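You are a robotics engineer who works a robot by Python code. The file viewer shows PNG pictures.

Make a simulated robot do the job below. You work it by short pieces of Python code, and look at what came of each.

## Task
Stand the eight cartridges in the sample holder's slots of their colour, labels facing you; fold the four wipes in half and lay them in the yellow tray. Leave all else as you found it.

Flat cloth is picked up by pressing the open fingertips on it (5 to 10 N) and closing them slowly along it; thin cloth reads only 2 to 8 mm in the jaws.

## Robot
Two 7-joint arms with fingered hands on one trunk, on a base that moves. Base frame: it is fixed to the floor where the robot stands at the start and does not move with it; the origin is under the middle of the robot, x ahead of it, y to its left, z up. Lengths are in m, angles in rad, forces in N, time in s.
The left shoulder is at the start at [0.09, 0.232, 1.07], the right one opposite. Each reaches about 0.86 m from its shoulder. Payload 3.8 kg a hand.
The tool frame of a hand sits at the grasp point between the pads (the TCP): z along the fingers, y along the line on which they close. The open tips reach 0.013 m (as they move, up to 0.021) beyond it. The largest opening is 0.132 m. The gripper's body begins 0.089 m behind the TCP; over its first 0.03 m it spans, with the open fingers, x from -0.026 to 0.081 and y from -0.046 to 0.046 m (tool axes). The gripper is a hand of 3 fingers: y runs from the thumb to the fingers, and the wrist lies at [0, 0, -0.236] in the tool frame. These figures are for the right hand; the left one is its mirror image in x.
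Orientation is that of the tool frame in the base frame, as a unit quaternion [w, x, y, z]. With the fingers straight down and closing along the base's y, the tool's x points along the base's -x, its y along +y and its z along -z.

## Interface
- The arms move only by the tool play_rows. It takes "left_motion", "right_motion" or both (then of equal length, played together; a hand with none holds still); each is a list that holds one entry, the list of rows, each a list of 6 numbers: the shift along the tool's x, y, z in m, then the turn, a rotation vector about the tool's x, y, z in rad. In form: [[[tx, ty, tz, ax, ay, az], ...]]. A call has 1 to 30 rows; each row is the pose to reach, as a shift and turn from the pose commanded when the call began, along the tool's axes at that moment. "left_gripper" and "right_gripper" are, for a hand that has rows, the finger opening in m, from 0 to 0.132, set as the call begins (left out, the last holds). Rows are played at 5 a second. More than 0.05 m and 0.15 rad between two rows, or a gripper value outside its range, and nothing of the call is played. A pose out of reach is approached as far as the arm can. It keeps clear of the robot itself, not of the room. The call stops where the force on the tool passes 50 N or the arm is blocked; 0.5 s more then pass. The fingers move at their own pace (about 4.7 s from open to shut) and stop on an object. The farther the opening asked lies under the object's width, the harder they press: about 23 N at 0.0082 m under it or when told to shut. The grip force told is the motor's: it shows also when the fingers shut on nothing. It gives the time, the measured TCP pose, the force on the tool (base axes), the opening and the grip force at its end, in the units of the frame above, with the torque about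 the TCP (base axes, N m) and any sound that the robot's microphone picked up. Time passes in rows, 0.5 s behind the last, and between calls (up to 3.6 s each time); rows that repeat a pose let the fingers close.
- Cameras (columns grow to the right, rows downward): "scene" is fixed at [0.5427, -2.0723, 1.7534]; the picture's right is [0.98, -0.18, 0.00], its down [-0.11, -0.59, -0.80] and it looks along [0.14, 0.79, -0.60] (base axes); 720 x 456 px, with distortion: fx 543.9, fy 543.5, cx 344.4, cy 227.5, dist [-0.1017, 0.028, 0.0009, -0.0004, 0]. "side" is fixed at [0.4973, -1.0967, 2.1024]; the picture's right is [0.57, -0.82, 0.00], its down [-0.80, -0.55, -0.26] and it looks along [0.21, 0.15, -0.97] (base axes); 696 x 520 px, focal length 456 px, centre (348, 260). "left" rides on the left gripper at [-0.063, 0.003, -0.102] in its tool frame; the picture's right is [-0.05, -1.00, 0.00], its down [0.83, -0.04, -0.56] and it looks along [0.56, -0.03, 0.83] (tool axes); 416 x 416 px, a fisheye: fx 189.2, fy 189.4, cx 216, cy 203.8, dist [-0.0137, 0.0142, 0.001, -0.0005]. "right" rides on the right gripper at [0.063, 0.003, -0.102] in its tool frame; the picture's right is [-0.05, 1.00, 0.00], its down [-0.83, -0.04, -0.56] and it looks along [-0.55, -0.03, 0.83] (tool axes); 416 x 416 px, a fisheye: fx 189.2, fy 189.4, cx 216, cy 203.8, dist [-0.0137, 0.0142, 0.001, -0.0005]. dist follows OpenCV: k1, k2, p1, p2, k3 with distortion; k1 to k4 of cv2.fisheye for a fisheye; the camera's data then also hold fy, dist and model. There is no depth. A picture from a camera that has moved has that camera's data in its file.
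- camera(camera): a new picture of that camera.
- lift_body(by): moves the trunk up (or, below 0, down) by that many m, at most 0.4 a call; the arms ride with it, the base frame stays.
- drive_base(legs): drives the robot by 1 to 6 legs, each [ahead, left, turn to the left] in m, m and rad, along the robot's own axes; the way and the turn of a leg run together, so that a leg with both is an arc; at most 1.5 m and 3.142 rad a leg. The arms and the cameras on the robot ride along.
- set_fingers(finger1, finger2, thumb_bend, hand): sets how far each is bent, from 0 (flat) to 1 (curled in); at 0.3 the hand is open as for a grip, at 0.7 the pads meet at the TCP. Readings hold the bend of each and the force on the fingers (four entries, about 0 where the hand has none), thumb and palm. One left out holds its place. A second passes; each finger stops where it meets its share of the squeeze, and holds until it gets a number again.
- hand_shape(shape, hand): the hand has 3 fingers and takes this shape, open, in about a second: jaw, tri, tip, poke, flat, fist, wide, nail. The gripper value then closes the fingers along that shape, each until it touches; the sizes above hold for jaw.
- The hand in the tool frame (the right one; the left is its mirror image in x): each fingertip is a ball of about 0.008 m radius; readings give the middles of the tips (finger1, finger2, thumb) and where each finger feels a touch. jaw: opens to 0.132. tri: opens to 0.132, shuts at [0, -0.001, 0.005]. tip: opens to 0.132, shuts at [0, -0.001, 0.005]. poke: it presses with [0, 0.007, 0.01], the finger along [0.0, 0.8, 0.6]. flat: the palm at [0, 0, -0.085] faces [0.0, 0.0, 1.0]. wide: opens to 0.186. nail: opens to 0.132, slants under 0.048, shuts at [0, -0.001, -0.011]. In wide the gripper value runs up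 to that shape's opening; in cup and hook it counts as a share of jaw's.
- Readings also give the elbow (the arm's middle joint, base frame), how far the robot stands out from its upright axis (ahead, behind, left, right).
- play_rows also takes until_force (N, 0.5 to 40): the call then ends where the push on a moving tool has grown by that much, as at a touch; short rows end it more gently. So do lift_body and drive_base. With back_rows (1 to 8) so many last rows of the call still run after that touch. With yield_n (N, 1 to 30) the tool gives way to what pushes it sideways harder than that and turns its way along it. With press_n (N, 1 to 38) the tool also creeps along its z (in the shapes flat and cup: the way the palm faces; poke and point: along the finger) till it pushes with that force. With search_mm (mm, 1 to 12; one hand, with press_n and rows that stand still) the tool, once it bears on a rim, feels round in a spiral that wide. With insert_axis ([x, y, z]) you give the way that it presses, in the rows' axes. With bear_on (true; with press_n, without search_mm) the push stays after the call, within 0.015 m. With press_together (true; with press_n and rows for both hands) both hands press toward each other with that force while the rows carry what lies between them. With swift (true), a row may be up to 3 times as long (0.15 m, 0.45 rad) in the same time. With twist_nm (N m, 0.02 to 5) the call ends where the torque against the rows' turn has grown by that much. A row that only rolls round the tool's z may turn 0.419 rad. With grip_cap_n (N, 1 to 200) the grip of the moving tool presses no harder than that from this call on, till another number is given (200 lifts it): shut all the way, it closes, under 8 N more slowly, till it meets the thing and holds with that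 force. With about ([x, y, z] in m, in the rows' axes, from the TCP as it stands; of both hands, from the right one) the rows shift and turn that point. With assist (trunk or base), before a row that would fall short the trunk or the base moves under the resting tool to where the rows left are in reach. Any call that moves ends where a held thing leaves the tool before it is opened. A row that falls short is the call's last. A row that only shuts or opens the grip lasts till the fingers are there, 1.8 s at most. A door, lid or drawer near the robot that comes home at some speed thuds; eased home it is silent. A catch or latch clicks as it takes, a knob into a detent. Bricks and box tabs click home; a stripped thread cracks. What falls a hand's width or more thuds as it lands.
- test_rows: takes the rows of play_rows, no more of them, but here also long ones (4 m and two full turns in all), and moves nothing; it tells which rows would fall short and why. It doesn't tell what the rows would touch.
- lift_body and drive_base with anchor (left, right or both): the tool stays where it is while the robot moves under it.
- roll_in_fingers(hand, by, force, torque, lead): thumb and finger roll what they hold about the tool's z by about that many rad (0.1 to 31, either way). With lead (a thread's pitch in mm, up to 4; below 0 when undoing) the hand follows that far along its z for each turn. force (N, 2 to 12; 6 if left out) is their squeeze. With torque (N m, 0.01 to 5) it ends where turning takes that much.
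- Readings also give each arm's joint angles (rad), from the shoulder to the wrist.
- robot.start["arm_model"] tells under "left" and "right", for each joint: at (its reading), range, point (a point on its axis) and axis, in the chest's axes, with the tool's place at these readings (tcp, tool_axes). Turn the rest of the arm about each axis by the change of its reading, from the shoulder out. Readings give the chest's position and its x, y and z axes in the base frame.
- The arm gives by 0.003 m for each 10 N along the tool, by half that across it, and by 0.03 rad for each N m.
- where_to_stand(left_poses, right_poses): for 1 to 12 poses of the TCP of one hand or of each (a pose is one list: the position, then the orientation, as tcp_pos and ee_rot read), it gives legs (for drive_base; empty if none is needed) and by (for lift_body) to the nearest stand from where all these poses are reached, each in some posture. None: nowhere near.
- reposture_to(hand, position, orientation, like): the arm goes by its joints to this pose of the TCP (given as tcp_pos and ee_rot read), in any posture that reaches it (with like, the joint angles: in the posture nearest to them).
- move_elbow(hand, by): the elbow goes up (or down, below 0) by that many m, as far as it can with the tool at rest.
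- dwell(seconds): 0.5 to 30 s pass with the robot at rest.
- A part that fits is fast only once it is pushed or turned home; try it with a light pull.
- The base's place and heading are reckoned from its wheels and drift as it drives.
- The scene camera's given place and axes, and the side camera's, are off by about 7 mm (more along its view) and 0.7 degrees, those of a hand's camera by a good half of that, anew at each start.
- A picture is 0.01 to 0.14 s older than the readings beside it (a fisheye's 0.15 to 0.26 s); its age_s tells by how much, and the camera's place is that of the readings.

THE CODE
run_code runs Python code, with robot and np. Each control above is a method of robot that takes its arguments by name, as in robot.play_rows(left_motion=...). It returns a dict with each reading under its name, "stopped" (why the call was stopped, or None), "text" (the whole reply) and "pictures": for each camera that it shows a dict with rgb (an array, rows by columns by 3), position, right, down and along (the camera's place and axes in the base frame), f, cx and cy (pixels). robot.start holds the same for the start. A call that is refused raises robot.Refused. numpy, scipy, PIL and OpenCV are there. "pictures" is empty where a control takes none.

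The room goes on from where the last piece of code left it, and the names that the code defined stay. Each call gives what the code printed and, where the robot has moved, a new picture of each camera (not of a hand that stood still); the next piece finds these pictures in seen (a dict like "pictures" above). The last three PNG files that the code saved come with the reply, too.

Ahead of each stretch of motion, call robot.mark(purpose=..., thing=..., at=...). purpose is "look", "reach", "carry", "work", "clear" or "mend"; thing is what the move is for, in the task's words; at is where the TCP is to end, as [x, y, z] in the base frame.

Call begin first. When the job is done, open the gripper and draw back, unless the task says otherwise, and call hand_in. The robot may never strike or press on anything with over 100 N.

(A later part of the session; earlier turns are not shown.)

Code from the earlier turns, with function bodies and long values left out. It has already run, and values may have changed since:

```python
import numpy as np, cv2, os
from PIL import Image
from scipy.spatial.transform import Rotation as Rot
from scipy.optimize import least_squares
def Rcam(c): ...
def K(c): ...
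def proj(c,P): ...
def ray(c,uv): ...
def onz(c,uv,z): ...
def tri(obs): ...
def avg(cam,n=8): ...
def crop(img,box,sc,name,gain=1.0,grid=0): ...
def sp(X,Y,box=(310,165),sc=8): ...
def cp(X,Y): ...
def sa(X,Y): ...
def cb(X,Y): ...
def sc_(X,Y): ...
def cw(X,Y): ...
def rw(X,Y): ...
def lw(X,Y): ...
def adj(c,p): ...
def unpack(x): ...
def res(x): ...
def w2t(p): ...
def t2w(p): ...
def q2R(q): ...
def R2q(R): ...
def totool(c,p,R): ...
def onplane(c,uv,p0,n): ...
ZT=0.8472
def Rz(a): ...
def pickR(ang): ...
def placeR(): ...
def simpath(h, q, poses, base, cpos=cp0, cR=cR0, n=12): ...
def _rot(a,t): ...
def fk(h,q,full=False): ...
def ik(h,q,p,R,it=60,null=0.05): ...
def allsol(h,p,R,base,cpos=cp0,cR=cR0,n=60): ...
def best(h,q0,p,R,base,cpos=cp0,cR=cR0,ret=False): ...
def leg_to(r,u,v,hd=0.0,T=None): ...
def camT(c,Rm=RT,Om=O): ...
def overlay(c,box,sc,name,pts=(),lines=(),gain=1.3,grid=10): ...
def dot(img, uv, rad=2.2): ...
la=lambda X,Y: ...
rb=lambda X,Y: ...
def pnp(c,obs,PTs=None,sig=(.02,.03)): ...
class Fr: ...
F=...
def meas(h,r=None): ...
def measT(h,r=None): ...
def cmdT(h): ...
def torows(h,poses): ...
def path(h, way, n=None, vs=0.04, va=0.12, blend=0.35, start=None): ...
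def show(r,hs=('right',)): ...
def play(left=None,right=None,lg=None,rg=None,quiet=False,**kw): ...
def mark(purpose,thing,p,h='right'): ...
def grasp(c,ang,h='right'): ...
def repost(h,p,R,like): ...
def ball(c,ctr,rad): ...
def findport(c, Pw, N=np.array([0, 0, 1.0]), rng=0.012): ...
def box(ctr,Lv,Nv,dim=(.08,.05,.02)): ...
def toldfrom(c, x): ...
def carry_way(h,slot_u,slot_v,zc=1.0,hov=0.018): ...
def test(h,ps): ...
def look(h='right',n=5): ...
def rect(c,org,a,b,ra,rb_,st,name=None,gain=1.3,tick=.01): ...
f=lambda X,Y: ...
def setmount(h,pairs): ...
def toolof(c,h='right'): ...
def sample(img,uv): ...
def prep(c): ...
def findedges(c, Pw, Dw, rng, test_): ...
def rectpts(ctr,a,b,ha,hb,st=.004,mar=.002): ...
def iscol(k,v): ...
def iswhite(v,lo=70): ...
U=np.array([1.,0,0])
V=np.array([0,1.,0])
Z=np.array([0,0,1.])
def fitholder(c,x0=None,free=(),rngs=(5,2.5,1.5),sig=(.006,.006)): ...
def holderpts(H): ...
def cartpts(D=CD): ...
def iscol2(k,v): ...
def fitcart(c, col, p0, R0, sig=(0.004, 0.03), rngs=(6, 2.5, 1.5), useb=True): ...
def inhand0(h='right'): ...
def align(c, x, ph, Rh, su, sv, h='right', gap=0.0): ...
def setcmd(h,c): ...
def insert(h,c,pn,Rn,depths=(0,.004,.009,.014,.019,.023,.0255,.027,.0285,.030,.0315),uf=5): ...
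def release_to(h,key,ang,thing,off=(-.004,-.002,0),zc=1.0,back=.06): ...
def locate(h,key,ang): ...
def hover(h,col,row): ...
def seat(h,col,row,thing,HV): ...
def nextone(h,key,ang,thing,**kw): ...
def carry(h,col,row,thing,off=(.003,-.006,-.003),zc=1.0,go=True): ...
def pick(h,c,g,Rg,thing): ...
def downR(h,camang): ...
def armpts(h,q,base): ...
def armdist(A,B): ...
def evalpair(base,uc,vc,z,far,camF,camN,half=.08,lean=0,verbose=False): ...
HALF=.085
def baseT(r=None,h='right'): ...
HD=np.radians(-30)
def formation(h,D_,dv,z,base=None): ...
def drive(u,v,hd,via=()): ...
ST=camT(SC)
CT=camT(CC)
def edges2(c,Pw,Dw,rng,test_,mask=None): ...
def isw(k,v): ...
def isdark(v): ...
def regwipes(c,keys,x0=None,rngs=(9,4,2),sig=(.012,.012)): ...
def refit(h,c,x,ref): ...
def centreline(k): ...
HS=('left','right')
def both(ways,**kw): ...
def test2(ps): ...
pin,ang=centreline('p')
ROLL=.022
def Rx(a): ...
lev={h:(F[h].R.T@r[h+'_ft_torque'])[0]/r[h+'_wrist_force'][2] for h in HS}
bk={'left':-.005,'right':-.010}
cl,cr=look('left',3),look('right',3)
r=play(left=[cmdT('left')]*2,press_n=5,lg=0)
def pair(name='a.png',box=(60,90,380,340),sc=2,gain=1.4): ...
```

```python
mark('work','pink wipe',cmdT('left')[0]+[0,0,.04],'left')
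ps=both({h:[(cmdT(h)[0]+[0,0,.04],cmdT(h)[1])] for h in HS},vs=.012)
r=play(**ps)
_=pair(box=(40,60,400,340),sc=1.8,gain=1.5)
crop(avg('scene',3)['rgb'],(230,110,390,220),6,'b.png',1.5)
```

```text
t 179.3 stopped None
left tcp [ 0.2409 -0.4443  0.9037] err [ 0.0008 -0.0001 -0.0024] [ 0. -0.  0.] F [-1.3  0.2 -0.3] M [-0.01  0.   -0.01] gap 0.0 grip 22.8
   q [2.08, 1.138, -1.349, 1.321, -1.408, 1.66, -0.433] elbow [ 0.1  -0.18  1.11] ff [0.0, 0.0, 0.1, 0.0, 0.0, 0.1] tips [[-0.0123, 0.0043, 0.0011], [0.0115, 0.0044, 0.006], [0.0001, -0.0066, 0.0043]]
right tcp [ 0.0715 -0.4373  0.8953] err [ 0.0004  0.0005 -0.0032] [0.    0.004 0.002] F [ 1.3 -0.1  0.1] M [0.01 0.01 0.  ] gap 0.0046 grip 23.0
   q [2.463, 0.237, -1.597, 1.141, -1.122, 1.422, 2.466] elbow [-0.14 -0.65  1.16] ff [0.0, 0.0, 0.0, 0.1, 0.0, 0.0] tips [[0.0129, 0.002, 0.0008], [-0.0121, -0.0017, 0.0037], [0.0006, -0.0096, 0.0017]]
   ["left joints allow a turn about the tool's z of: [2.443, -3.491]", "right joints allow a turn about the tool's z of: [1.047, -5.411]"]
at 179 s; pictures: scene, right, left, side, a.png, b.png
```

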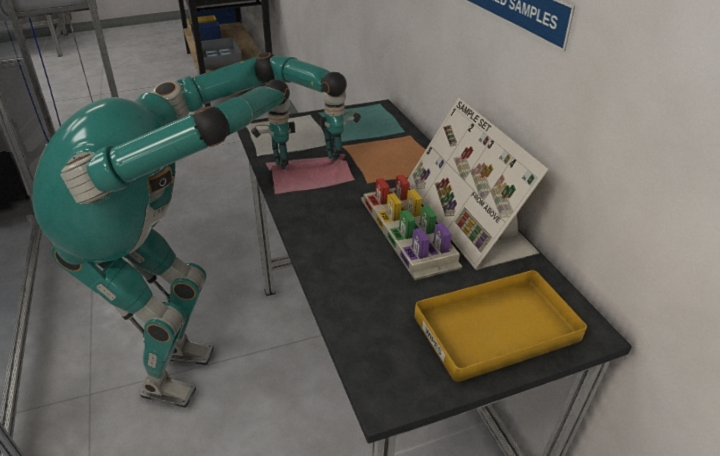

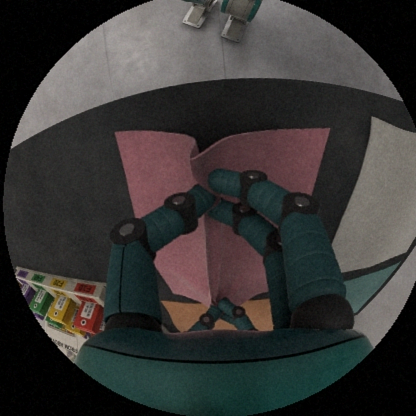

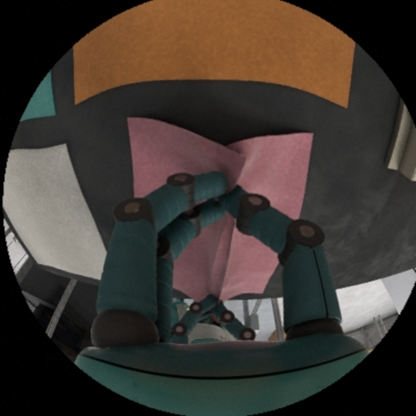

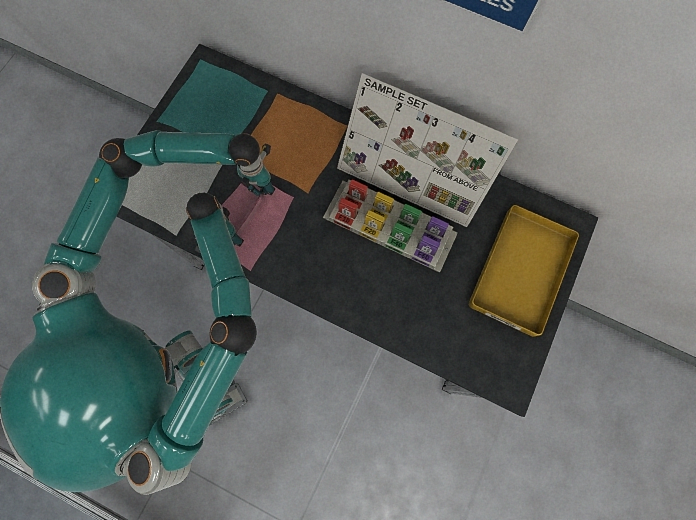

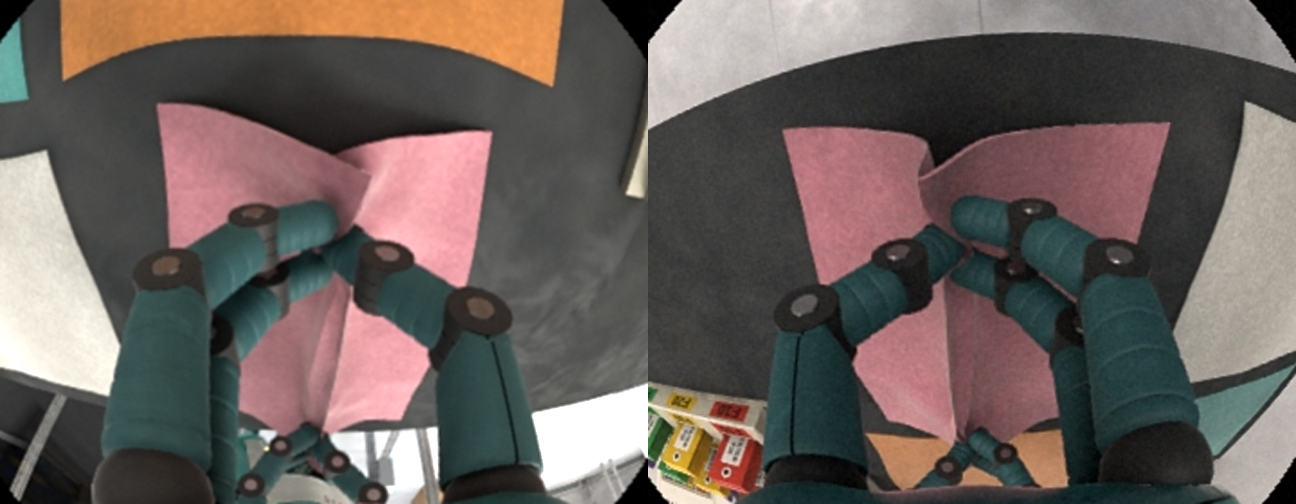

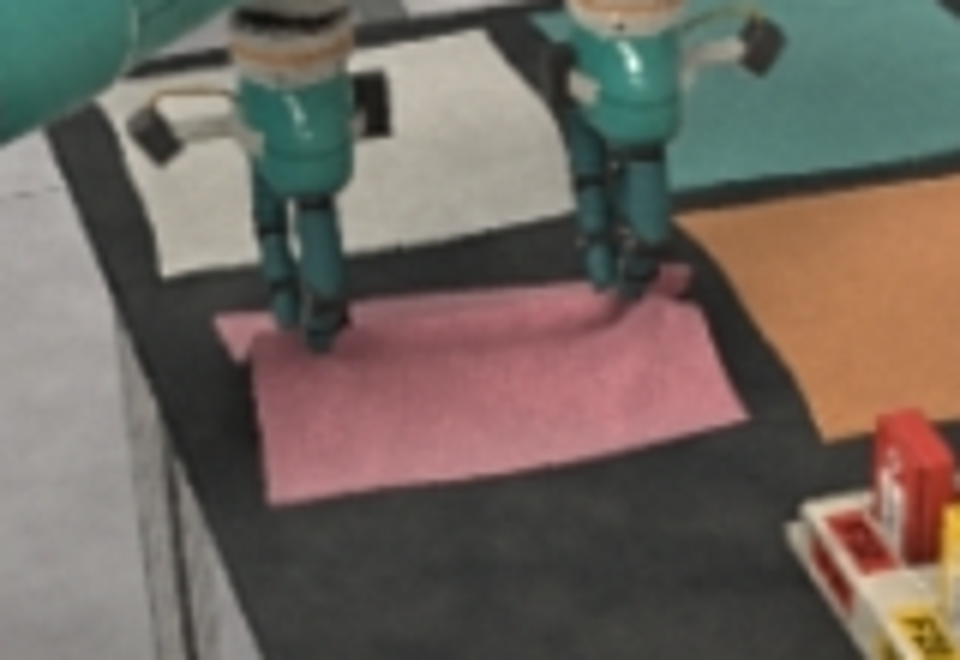

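```python
ZO={'left':.004,'right':0.}
def pairpose(uc,vc,z,half=HALF,lean=0.,yaw=0.):
    out={}
    for h,sg in(('left',1),('right',-1)):
        out[h]=(np.array([uc,vc,z+ZO[h]])+Rz(yaw)@np.array([sg*half,0,0]),Rz(yaw)@Rx(lean)@downR(h,0 if h=='left' else 180))
    return out
mid=(cmdT('left')[0]+cmdT('right')[0])/2; print(mid,np.linalg.norm(cmdT('left')[0]-cmdT('right')[0]))
A1=pairpose(mid[0],mid[1],.97,.084,0,np.radians(-1)); A2=pairpose(mid[0]-.03,mid[1]+.02,1.07,.084)
ps=both({h:[A1[h],A2[h]] for h in HS},vs=.022)
if test2(ps):
    mark('work','pink wipe',A2['left'][0],'left'); r=play(**ps)
_=pair(box=(40,60,400,340),sc=1.8,gain=1.5)
crop(avg('scene',3)['rgb'],(210,70,390,200),6,'b.png',1.5)
```

```text
[ 0.1556 -0.441   0.9023] 0.16928618652413724
t 181.7 stopped None
left tcp [ 0.2098 -0.4215  1.0707] err [ 0.0002 -0.0005 -0.0033] [-0.002 -0.002 -0.   ] F [-1.4 -0.3 -0.4] M [ 0.06 -0.05  0.  ] gap 0.0 grip 23.3
   q [2.466, 1.185, -1.473, 1.237, -1.213, 1.895, -0.414] elbow [ 0.07 -0.18  1.2 ] ff [0.1, 0.0, 0.1, 0.0, 0.0, 0.1] tips [[-0.0123, 0.0043, 0.0011], [0.0115, 0.0044, 0.006], [0.0001, -0.0066, 0.0043]]
right tcp [ 0.0425 -0.4212  1.0666] err [ 0.0009 -0.0002 -0.0034] [-0.002  0.004  0.004] F [ 1.2 -0.3  0.2] M [ 0.04  0.01 -0.01] gap 0.0046 grip 22.8
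   q [2.714, 0.237, -1.45, 0.927, -0.976, 1.744, 2.363] elbow [-0.18 -0.61  1.24] ff [0.1, 0.0, 0.0, 0.0, 0.1, 0.0] tips [[0.0129, 0.002, 0.0008], [-0.0121, -0.0017, 0.0037], [0.0006, -0.0096, 0.0017]]
   ["left joints allow a turn about the tool's z of: [2.618, -3.491]", "right joints allow a turn about the tool's z of: [0.873, -5.411]"]
at 183 s; pictures: scene, right, left, side, a.png, b.png
```

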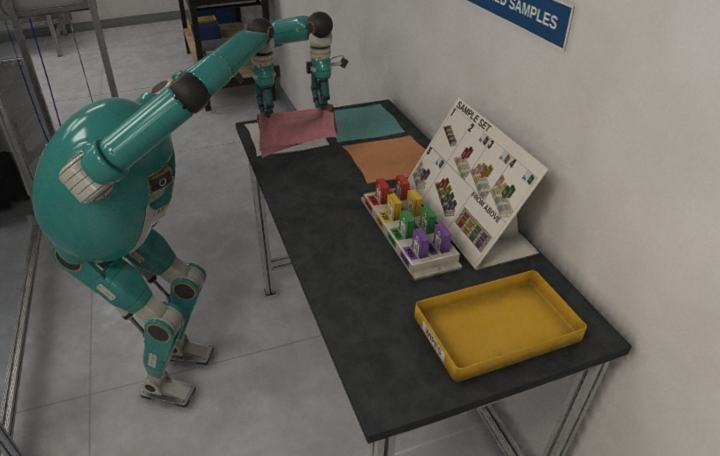

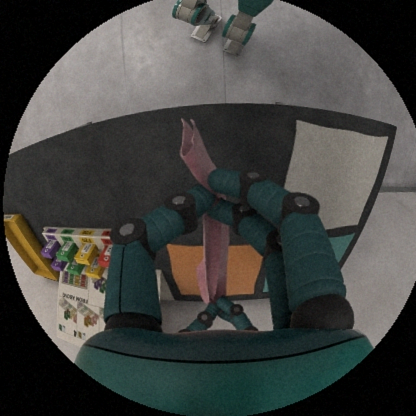

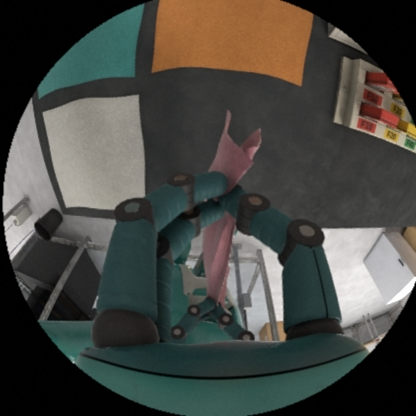

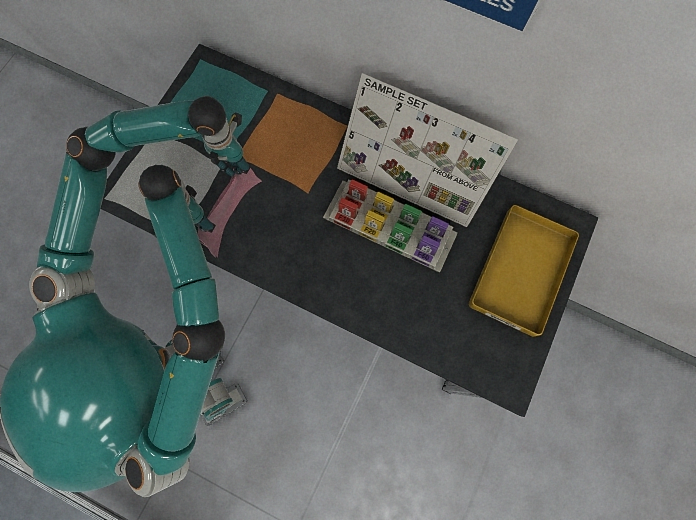

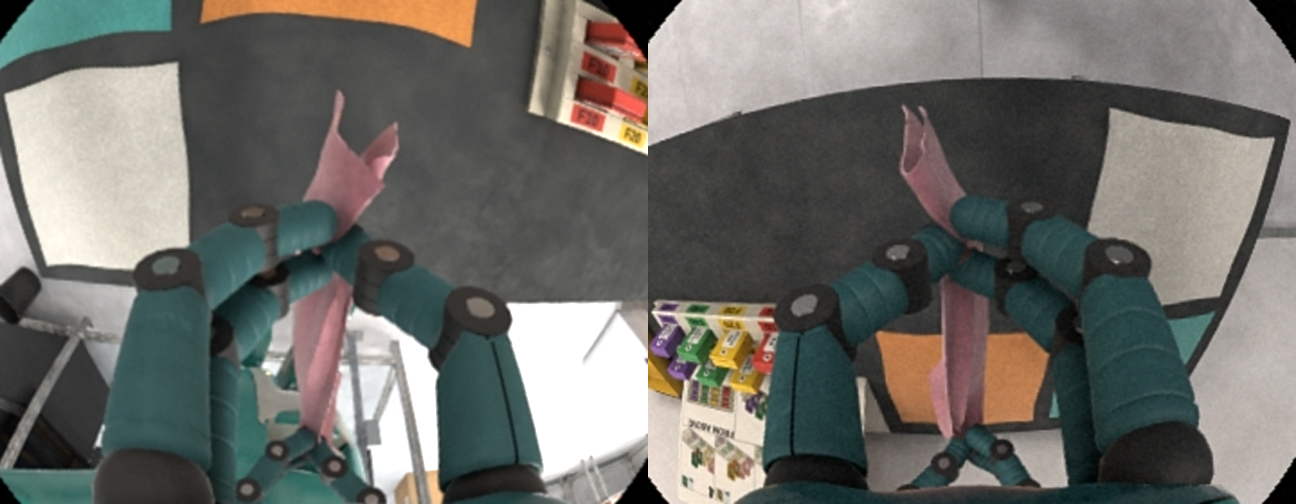

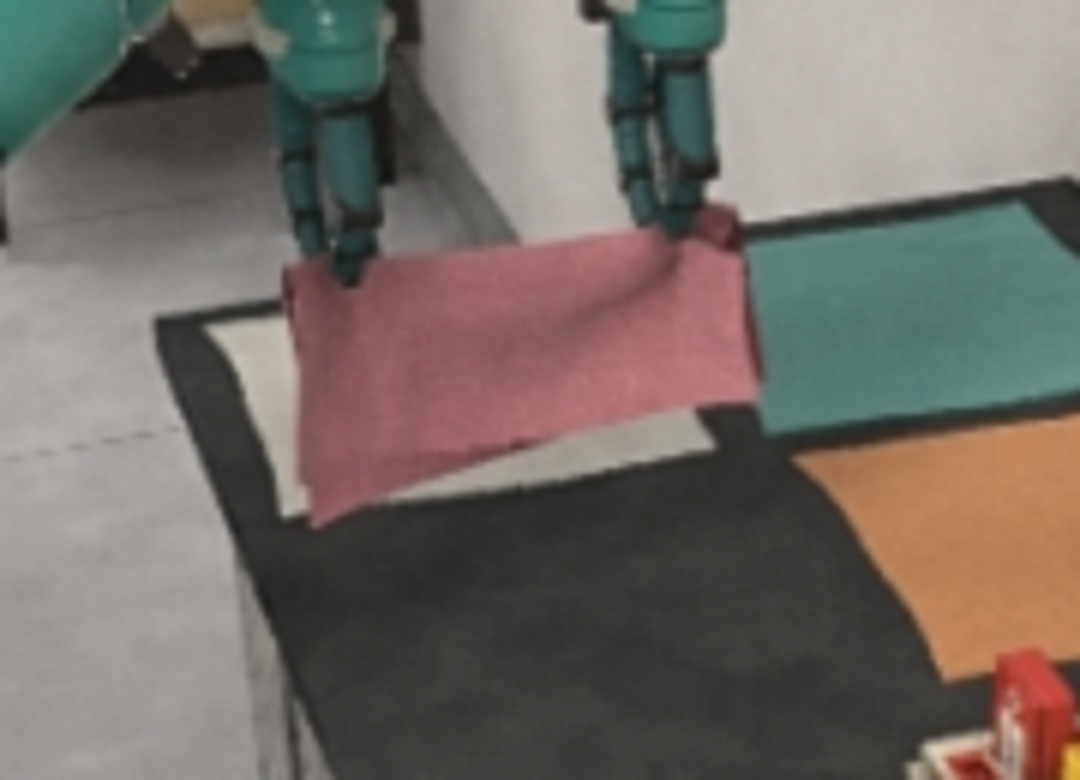

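```python
def sceneT(n=4):
    c=avg('scene',n); d=dict(CT); d.pop('_sp',None); d['rgb']=c['rgb']; return d
def sideT(n=4):
    c=avg('side',n); d=dict(ST); d.pop('_sp',None); d['rgb']=c['rgb']; return d
cS=sceneT(); cD=sideT(); cl,cr=look('left'),look('right')
rect(cS,[0,-.421,0],U,-Z,(-.04,.30),(-1.13,-.90),.0003,'a.png',1.6)
crop(cD['rgb'],(180,140,290,270),7,'b.png',1.5,10)
Image.fromarray(np.clip(np.concatenate([cv2.resize(c['rgb'][100:320,160:280],None,fx=4.5,fy=4.5,interpolation=cv2.INTER_CUBIC) for c in(cl,cr)],1)*1.7,0,255).astype(np.uint8)).save('c.png')
print(toolof(cl,'left')[0],toolof(cr,'right')[0])
```

```text
[ 0.21   -0.4217  1.0706] [ 0.0427 -0.42    1.0668]
at 183 s; pictures: a.png, b.png, c.png
```

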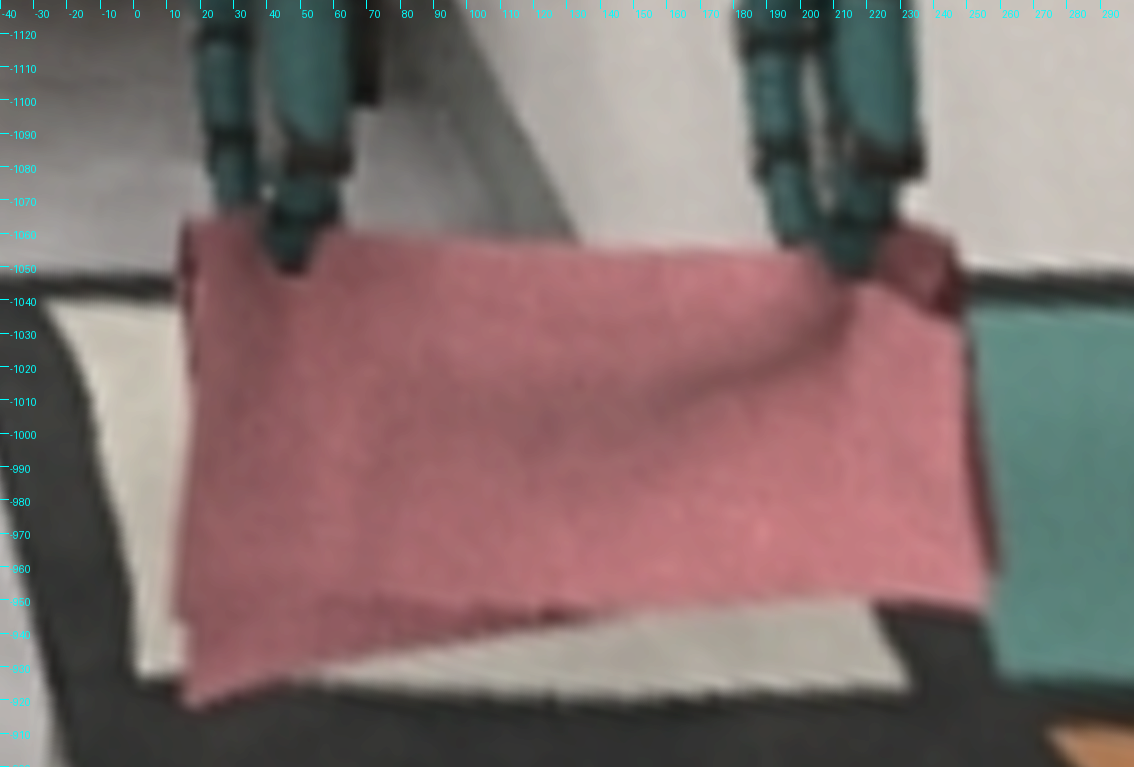

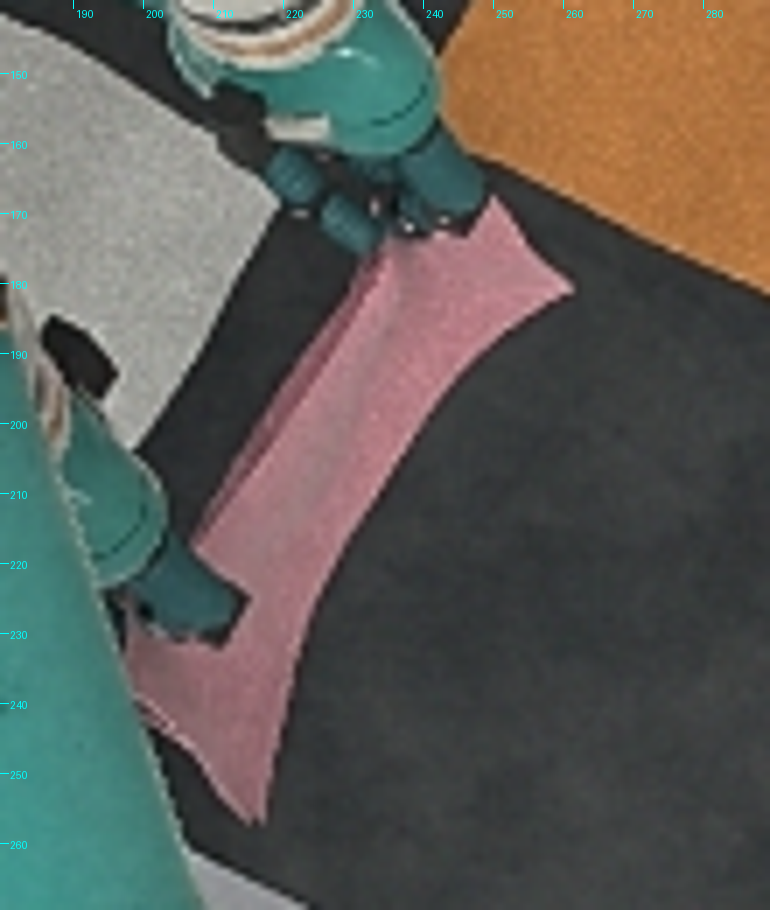

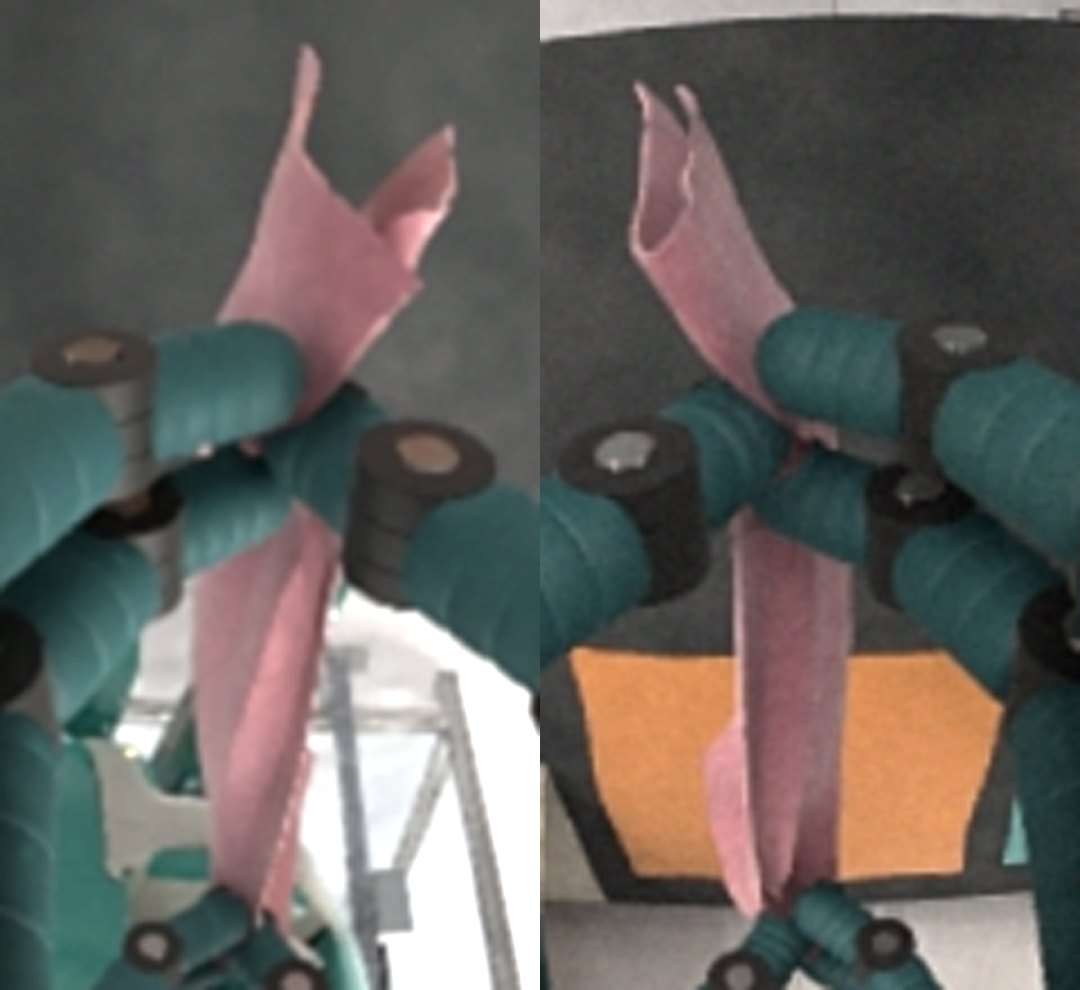

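```python
TRAY=dict(u=.363,v=-1.212,hu=.159,hv=.101,z=.890,r=.016)
def rrect(T,z,inset=0,n=5):
    hu,hv,r_=T['hu']-inset,T['hv']-inset,max(T['r']-inset,.002);o=[]
    for (su,sv),a0 in zip(((1,1),(-1,1),(-1,-1),(1,-1)),(0,90,180,270)):
        for a in np.radians(np.linspace(a0,a0+90,n)): o.append([T['u']+su*(hu-r_)+r_*np.cos(a),T['v']+sv*(hv-r_)+r_*np.sin(a),z])
    return o+[o[0]]
overlay(cD,(455,190,595,350),6.5,'a.png',[],[rrect(TRAY,TRAY['z']),rrect(TRAY,ZT)],gain=1.4)
overlay(cS,(405,255,600,395),6,'b.png',[],[rrect(TRAY,TRAY['z']),rrect(TRAY,ZT)],gain=1.5)
```

```text
at 183 s; pictures: a.png, b.png
```

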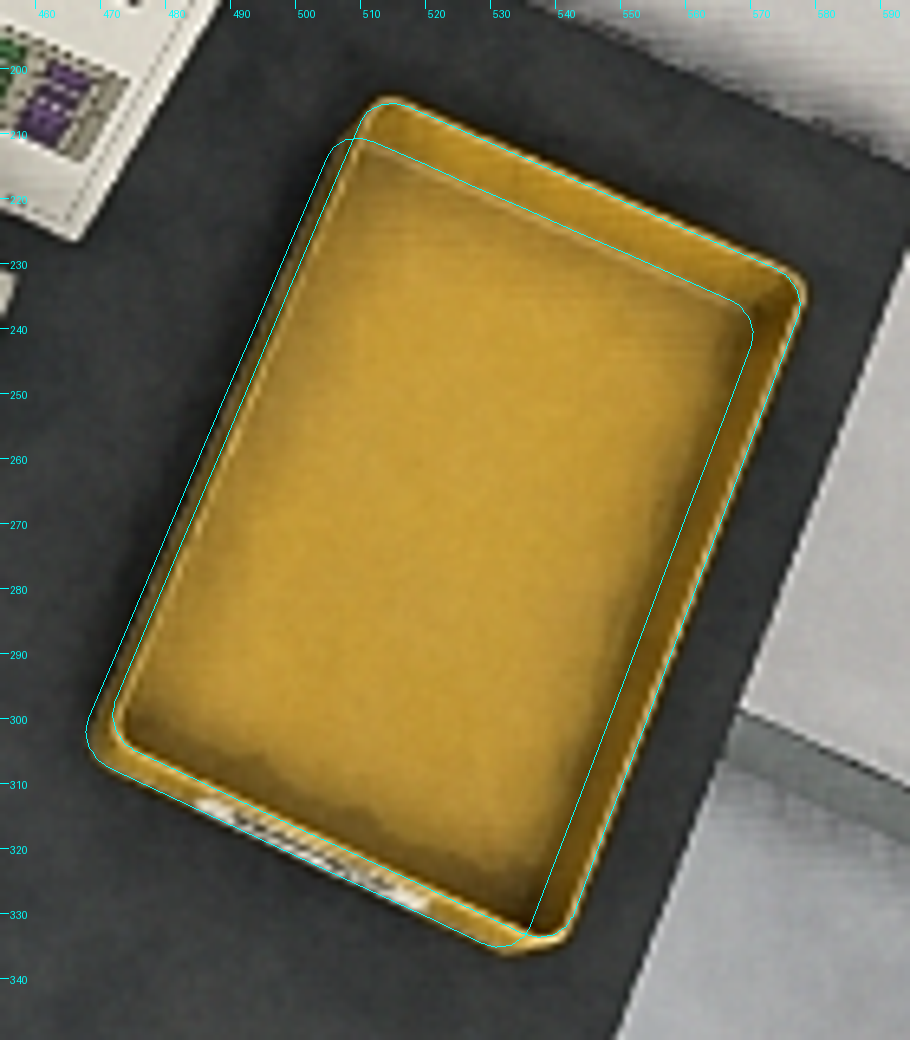

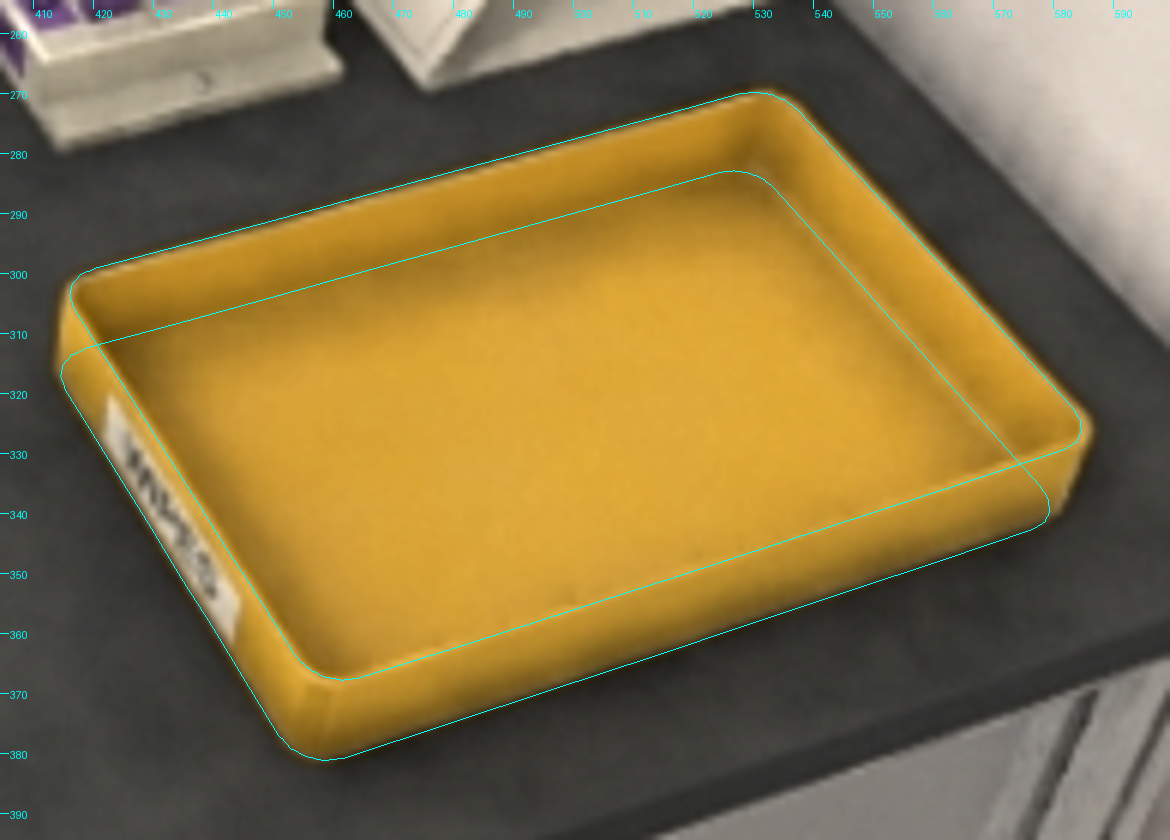

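```python
TRAY.update(v=-1.213,hu=.161,hv=.100)
for b in[(-.225,-1.145,HD),(-.225,-1.13,HD),(-.225,-1.16,HD)]:
    print(b,[evalpair(b,.363,v_,z_,'left',0,180,.084,l_) for v_,z_,l_ in((-1.125,1.03,0),(-1.14,.985,5),(-1.265,.89,25),(-1.275,.89,25),(-1.29,.97,15))])
```

```text
(-0.225, -1.145, np.float64(-0.5235987755982988)) [([0.33, -1.0], 0.135), ([0.39, 0.37], 0.128), ([0.3, 0.73], 0.121), ([0.27, 0.74], 0.118), ([0.26, 0.54], 0.113)]
(-0.225, -1.13, np.float64(-0.5235987755982988)) [([0.33, -1.0], 0.13), ([0.39, 0.38], 0.129), ([0.25, 0.74], 0.115), ([0.18, 0.74], 0.102), ([0.19, 0.53], 0.103)]
(-0.225, -1.16, np.float64(-0.5235987755982988)) [([0.32, -1.0], 0.139), ([0.38, 0.3], 0.127), ([0.32, 0.73], 0.125), ([0.31, 0.73], 0.122), ([0.3, 0.54], 0.118)]
at 183 s; pictures: none, as the robot has not moved
```

```python
mark('carry','pink wipe',[.40,-1.185,1.07],'left')
r=drive(-.218,-1.145,HD)
cl,cr=look('left'),look('right')
overlay(cl,(0,0,416,340),2.6,'a.png',[],[rrect(TRAY,TRAY['z']),rrect(TRAY,ZT)])
overlay(cr,(0,0,416,340),2.6,'b.png',[],[rrect(TRAY,TRAY['z']),rrect(TRAY,ZT)],gain=1.6)
```

```text
legs [[0.56, -0.575, -0.01]]
t 188.2 stopped None
left tcp [ 0.3901 -1.2115  1.0705] err [0. 0. 0.] [0. 0. 0.] F [-1.5 -0.3  0. ] M [ 0.08 -0.03  0.  ] gap 0.0 grip 23.0
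   q [2.464, 1.185, -1.473, 1.236, -1.213, 1.895, -0.415] elbow [ 0.26 -0.97  1.2 ] ff [0.1, 0.0, 0.0, 0.0, 0.0, 0.1] tips [[-0.0123, 0.0043, 0.0011], [0.0115, 0.0044, 0.006], [0.0001, -0.0066, 0.0043]]
right tcp [ 0.2329 -1.2053  1.0663] err [0. 0. 0.] [0. 0. 0.] F [ 1.  -0.5  0.3] M [ 0.07 -0.01  0.01] gap 0.0046 grip 22.4
   q [2.714, 0.236, -1.45, 0.923, -0.976, 1.744, 2.361] elbow [ 0.01 -1.39  1.24] ff [0.1, 0.0, 0.0, 0.0, 0.1, 0.0] tips [[0.0129, 0.002, 0.0008], [-0.0121, -0.0017, 0.0037], [0.0006, -0.0096, 0.0017]]
base [-0.2282 -1.1391 -0.53  ]
at 189 s; pictures: scene, right, left, side, a.png, b.png
```

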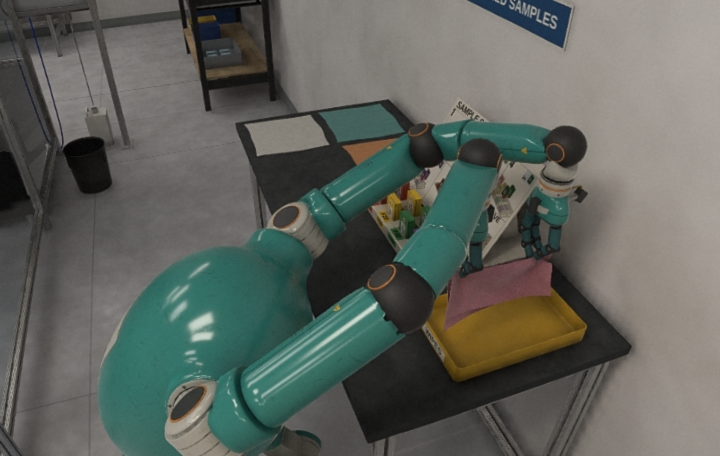

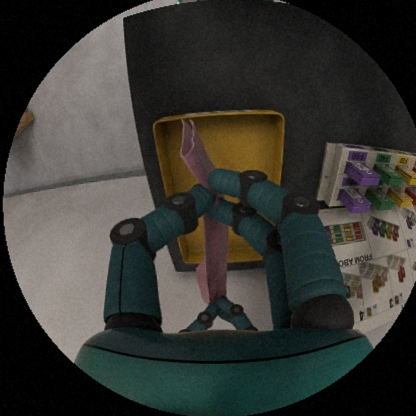

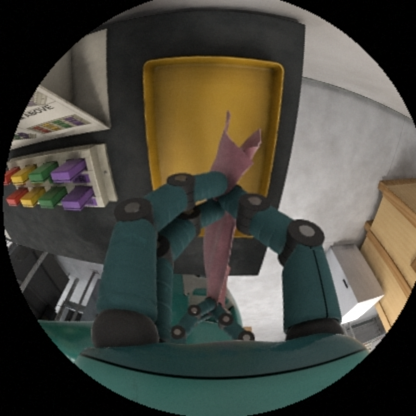

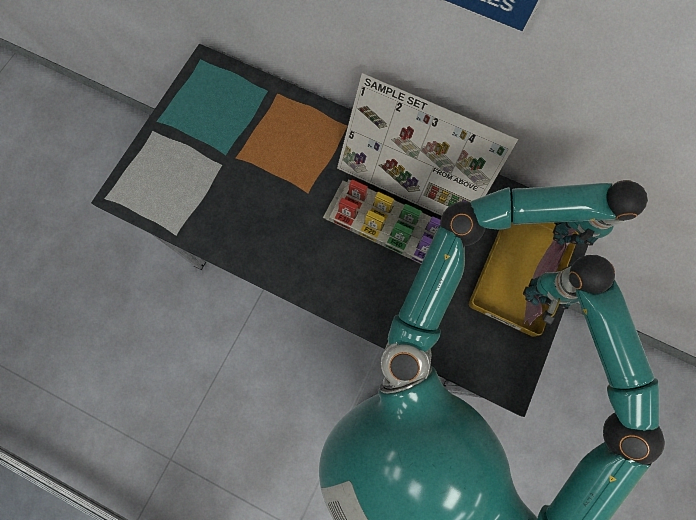

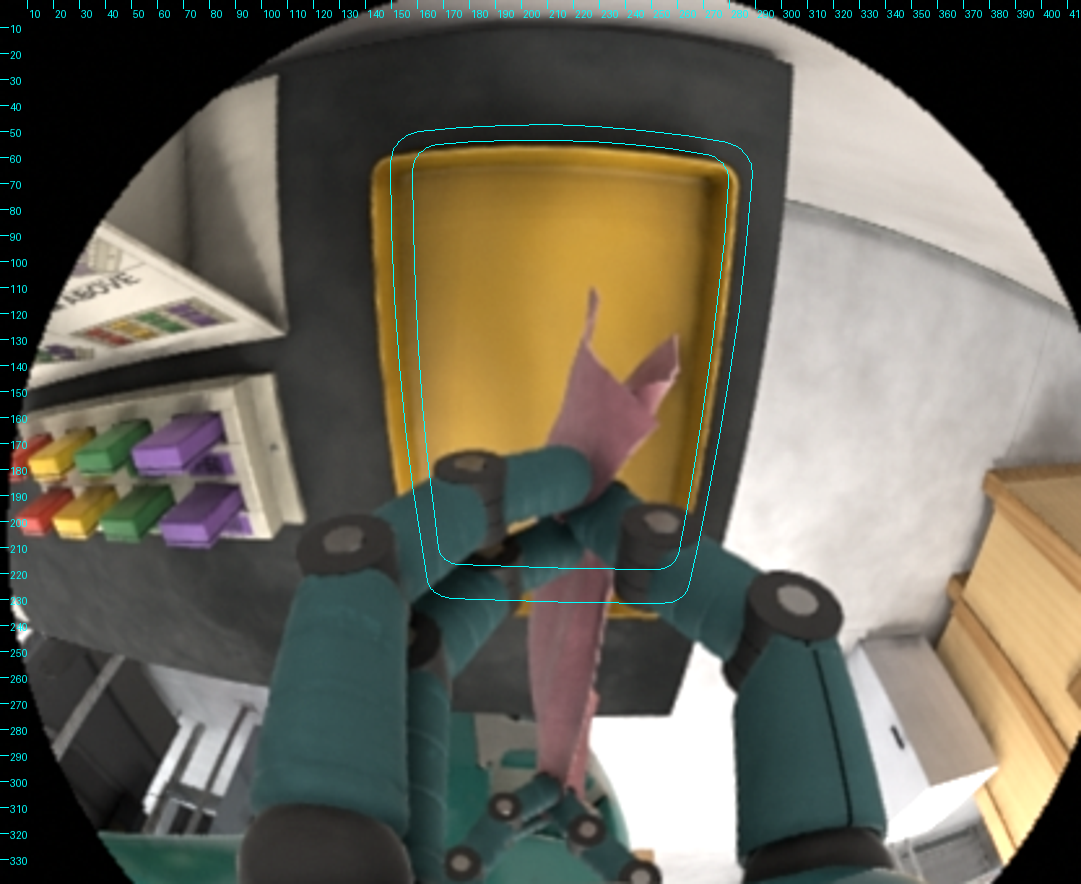

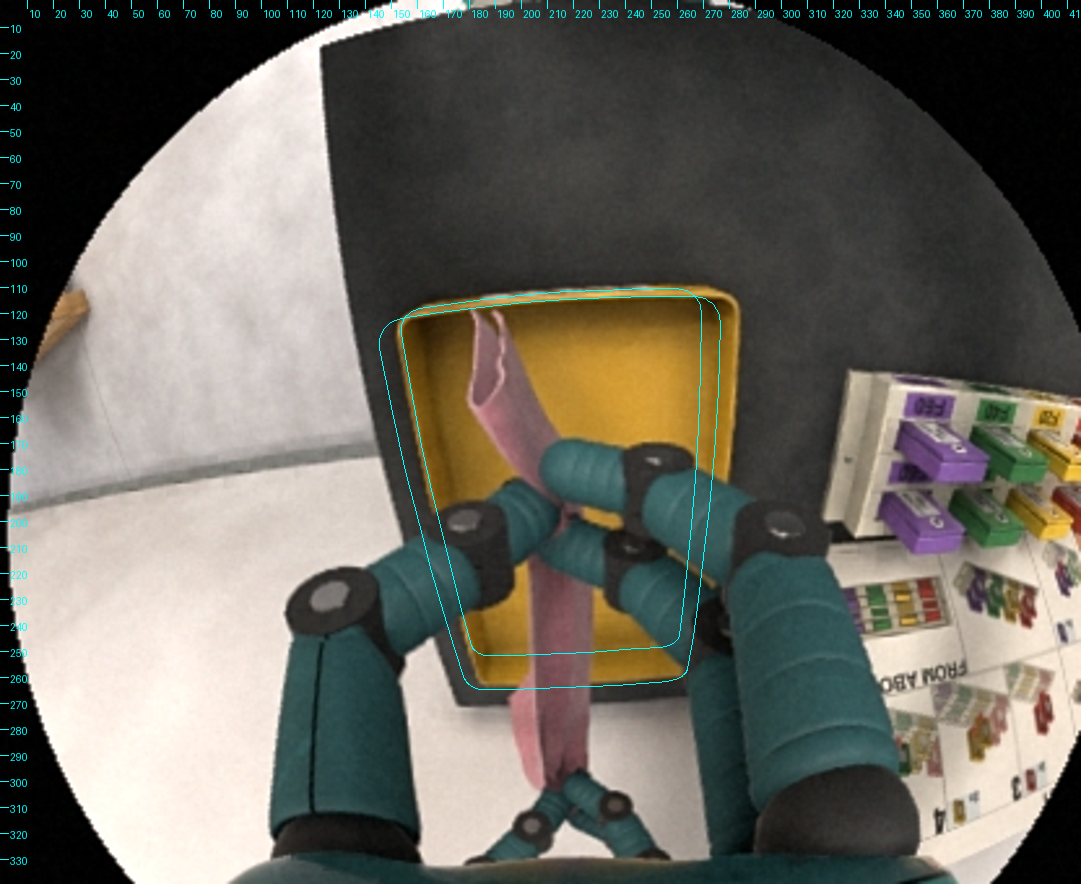

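```python
def traypts(c):
    T=TRAY;Pp=[];D=[]
    for nn,t,hn,ht in((U,V,T['hu'],T['hv']),(-U,V,T['hu'],T['hv']),(V,U,T['hv'],T['hu']),(-V,U,T['hv'],T['hu'])):
        ctr=np.array([T['u'],T['v'],0])+hn*nn
        out=(c['position']-ctr)@nn>0      # camera sees this wall's outside: the foot is the outline
        for s_ in np.linspace(-ht+.02,ht-.02,int(ht*200)): Pp.append(ctr+s_*t+Z*(ZT+.001 if out else T['z'])); D.append([t,-nn if not out else Z])
    return np.array(Pp),np.array(D)
def isyel(v): return v[0]>1.5*v[2] and v[1]>1.25*v[2] and v[0]>v[1]*1.05 and v[0]>50
def regtray(c,x0=None,rngs=(14,6,3,2)):
    Pp,D=traypts(c); x=np.zeros(6) if x0 is None else np.array(x0)
    for rng in rngs:
        ca=adj(c,x); ca['_sp']=prep(c); E=edges2(ca,Pp,D,rng,lambda i,a,b:isyel(a) and isdark(b))
        I=[e[0] for e in E];uv=np.array([e[1] for e in E]);n=np.array([e[2] for e in E])
        f=lambda y:np.r_[((proj(adj(c,y),Pp[I])-uv)*n).sum(1)/1.0,y[:3]/[.02,.02,.003],y[3:]/[.003,.003,.015]]
        o=least_squares(f,x,loss='cauchy',x_scale=.001); x=o.x
    return x,len(I),float(np.median(np.abs(o.fun[:-6])))
def refit2(CS,refs):
    told={}
    for h in HS:
        q=toldfrom(*CS[h])(refs[h]); q[2]=refs[h][2]; told[h]=F[h].w(q)
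    yaw=np.mean([F[h].yaw-CS[h][1][5] for h in HS])
    for h in HS: F[h]=Fr(yaw,refs[h],told[h])
def regT():
    CS={}
    for h,nm in(('left','a.png'),('right','b.png')):
        c=look(h); x,n,e=regtray(c); print(h,x,n,round(e,2)); CS[h]=(c,x)
        overlay(adj(c,x),(100,30,330,290),2.6,nm,[],[rrect(TRAY,TRAY['z']),rrect(TRAY,ZT)],gain=1.5)
    refit2(CS,{h:np.r_[measT(h)[0][:2],.88] for h in HS}); print({h:measT(h)[0] for h in HS},baseT())
regT()
```

```text
left [ 0.0114 -0.0095 -0.0054 -0.0003  0.0003  0.0013] 50 0.13
right [ 0.0012 -0.0123  0.0004  0.0001 -0.0033  0.0031] 64 0.18
{'left': array([ 0.4016, -1.2211,  1.0705]), 'right': array([ 0.235 , -1.2174,  1.0663])} [-0.2258 -1.1493 -0.5341]
at 189 s; pictures: a.png, b.png
```

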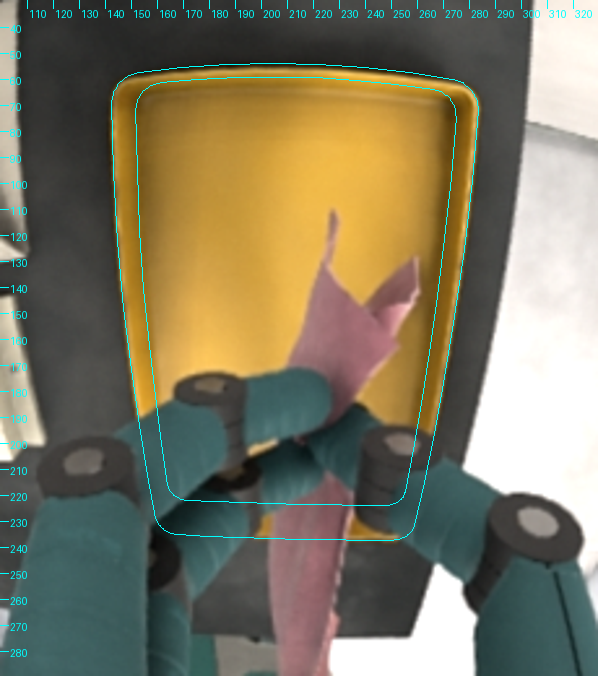

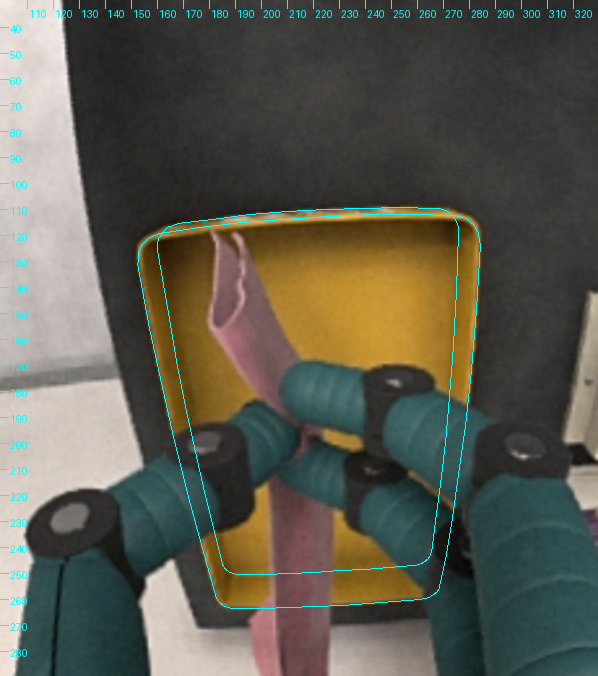

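```python
def halfnow(): return np.linalg.norm((cmdT('left')[0]-cmdT('right')[0])[:2])/2
def laypath(dz=0.,vend=-1.258,zend=.900,lean=20,uc=.360,v0=-1.145):
    hf=halfnow(); W_=[pairpose(uc-.012,v0-.005,1.03+dz,hf),pairpose(uc,v0,.995+dz,hf,np.radians(2)),pairpose(uc,vend,zend+dz*.5,hf,np.radians(lean))]
    return both({h:[w[h] for w in W_] for h in HS},vs=.018,blend=.6)
ps=laypath(); print(len(ps['left']),np.array([p for p,_ in ps['right']]).round(3))
if test2(ps):
    mark('carry','pink wipe',ps['left'][-1][0],'left'); r=play(**ps)
    _=pair(box=(40,40,400,340),sc=1.8,gain=1.5); crop(avg('scene',3)['rgb'],(405,240,600,395),5,'b.png',1.5)
```

```text
17 [[ 0.237 -1.213  1.064]
 [ 0.243 -1.2    1.057]
 [ 0.249 -1.186  1.049]
 [ 0.255 -1.171  1.042]
 [ 0.261 -1.158  1.033]
 [ 0.267 -1.15   1.022]
 [ 0.273 -1.147  1.006]
 [ 0.276 -1.151  0.992]
 [ 0.277 -1.162  0.98 ]
 [ 0.277 -1.176  0.969]
 [ 0.277 -1.189  0.958]
 [ 0.277 -1.202  0.947]
 [ 0.277 -1.215  0.936]
 [ 0.277 -1.228  0.925]
 [ 0.277 -1.242  0.914]
 [ 0.277 -1.254  0.904]
 [ 0.277 -1.258  0.9  ]]
t 192.9 stopped None
left tcp [ 0.4427 -1.2577  0.9037] err [-0.0006  0.0003 -0.0003] [-0.001 -0.004  0.002] F [-0.9 -0.3 -0.2] M [ 0.06 -0.05 -0.01] gap 0.0 grip 22.4
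   q [2.234, 0.831, -1.644, 0.934, -1.401, 1.84, -0.496] elbow [ 0.28 -1.09  1.13] ff [0.0, 0.0, 0.0, 0.0, 0.1, 0.0] tips [[-0.0123, 0.0043, 0.0011], [0.0115, 0.0055, 0.0065], [-0.0002, -0.0063, 0.004]]
right tcp [ 0.2761 -1.2583  0.9004] err [-0.0006 -0.0003  0.0004] [ 0.002 -0.001 -0.004] F [ 0.3  0.2 -0.9] M [ 0.03 -0.02 -0.02] gap 0.0044 grip 23.3
   q [2.293, 0.429, -1.464, 1.194, -1.044, 1.304, 2.241] elbow [ 0.03 -1.51  1.13] ff [0.1, 0.0, 0.0, 0.1, 0.1, 0.0] tips [[0.0122, 0.0024, 0.0018], [-0.0121, -0.0017, 0.0037], [0.0006, -0.0096, 0.0017]]
   ["left joints allow a turn about the tool's z of: [2.443, -3.491]", "right joints allow a turn about the tool's z of: [1.396, -5.236]"]
at 195 s; pictures: scene, right, left, side, a.png, b.png
```

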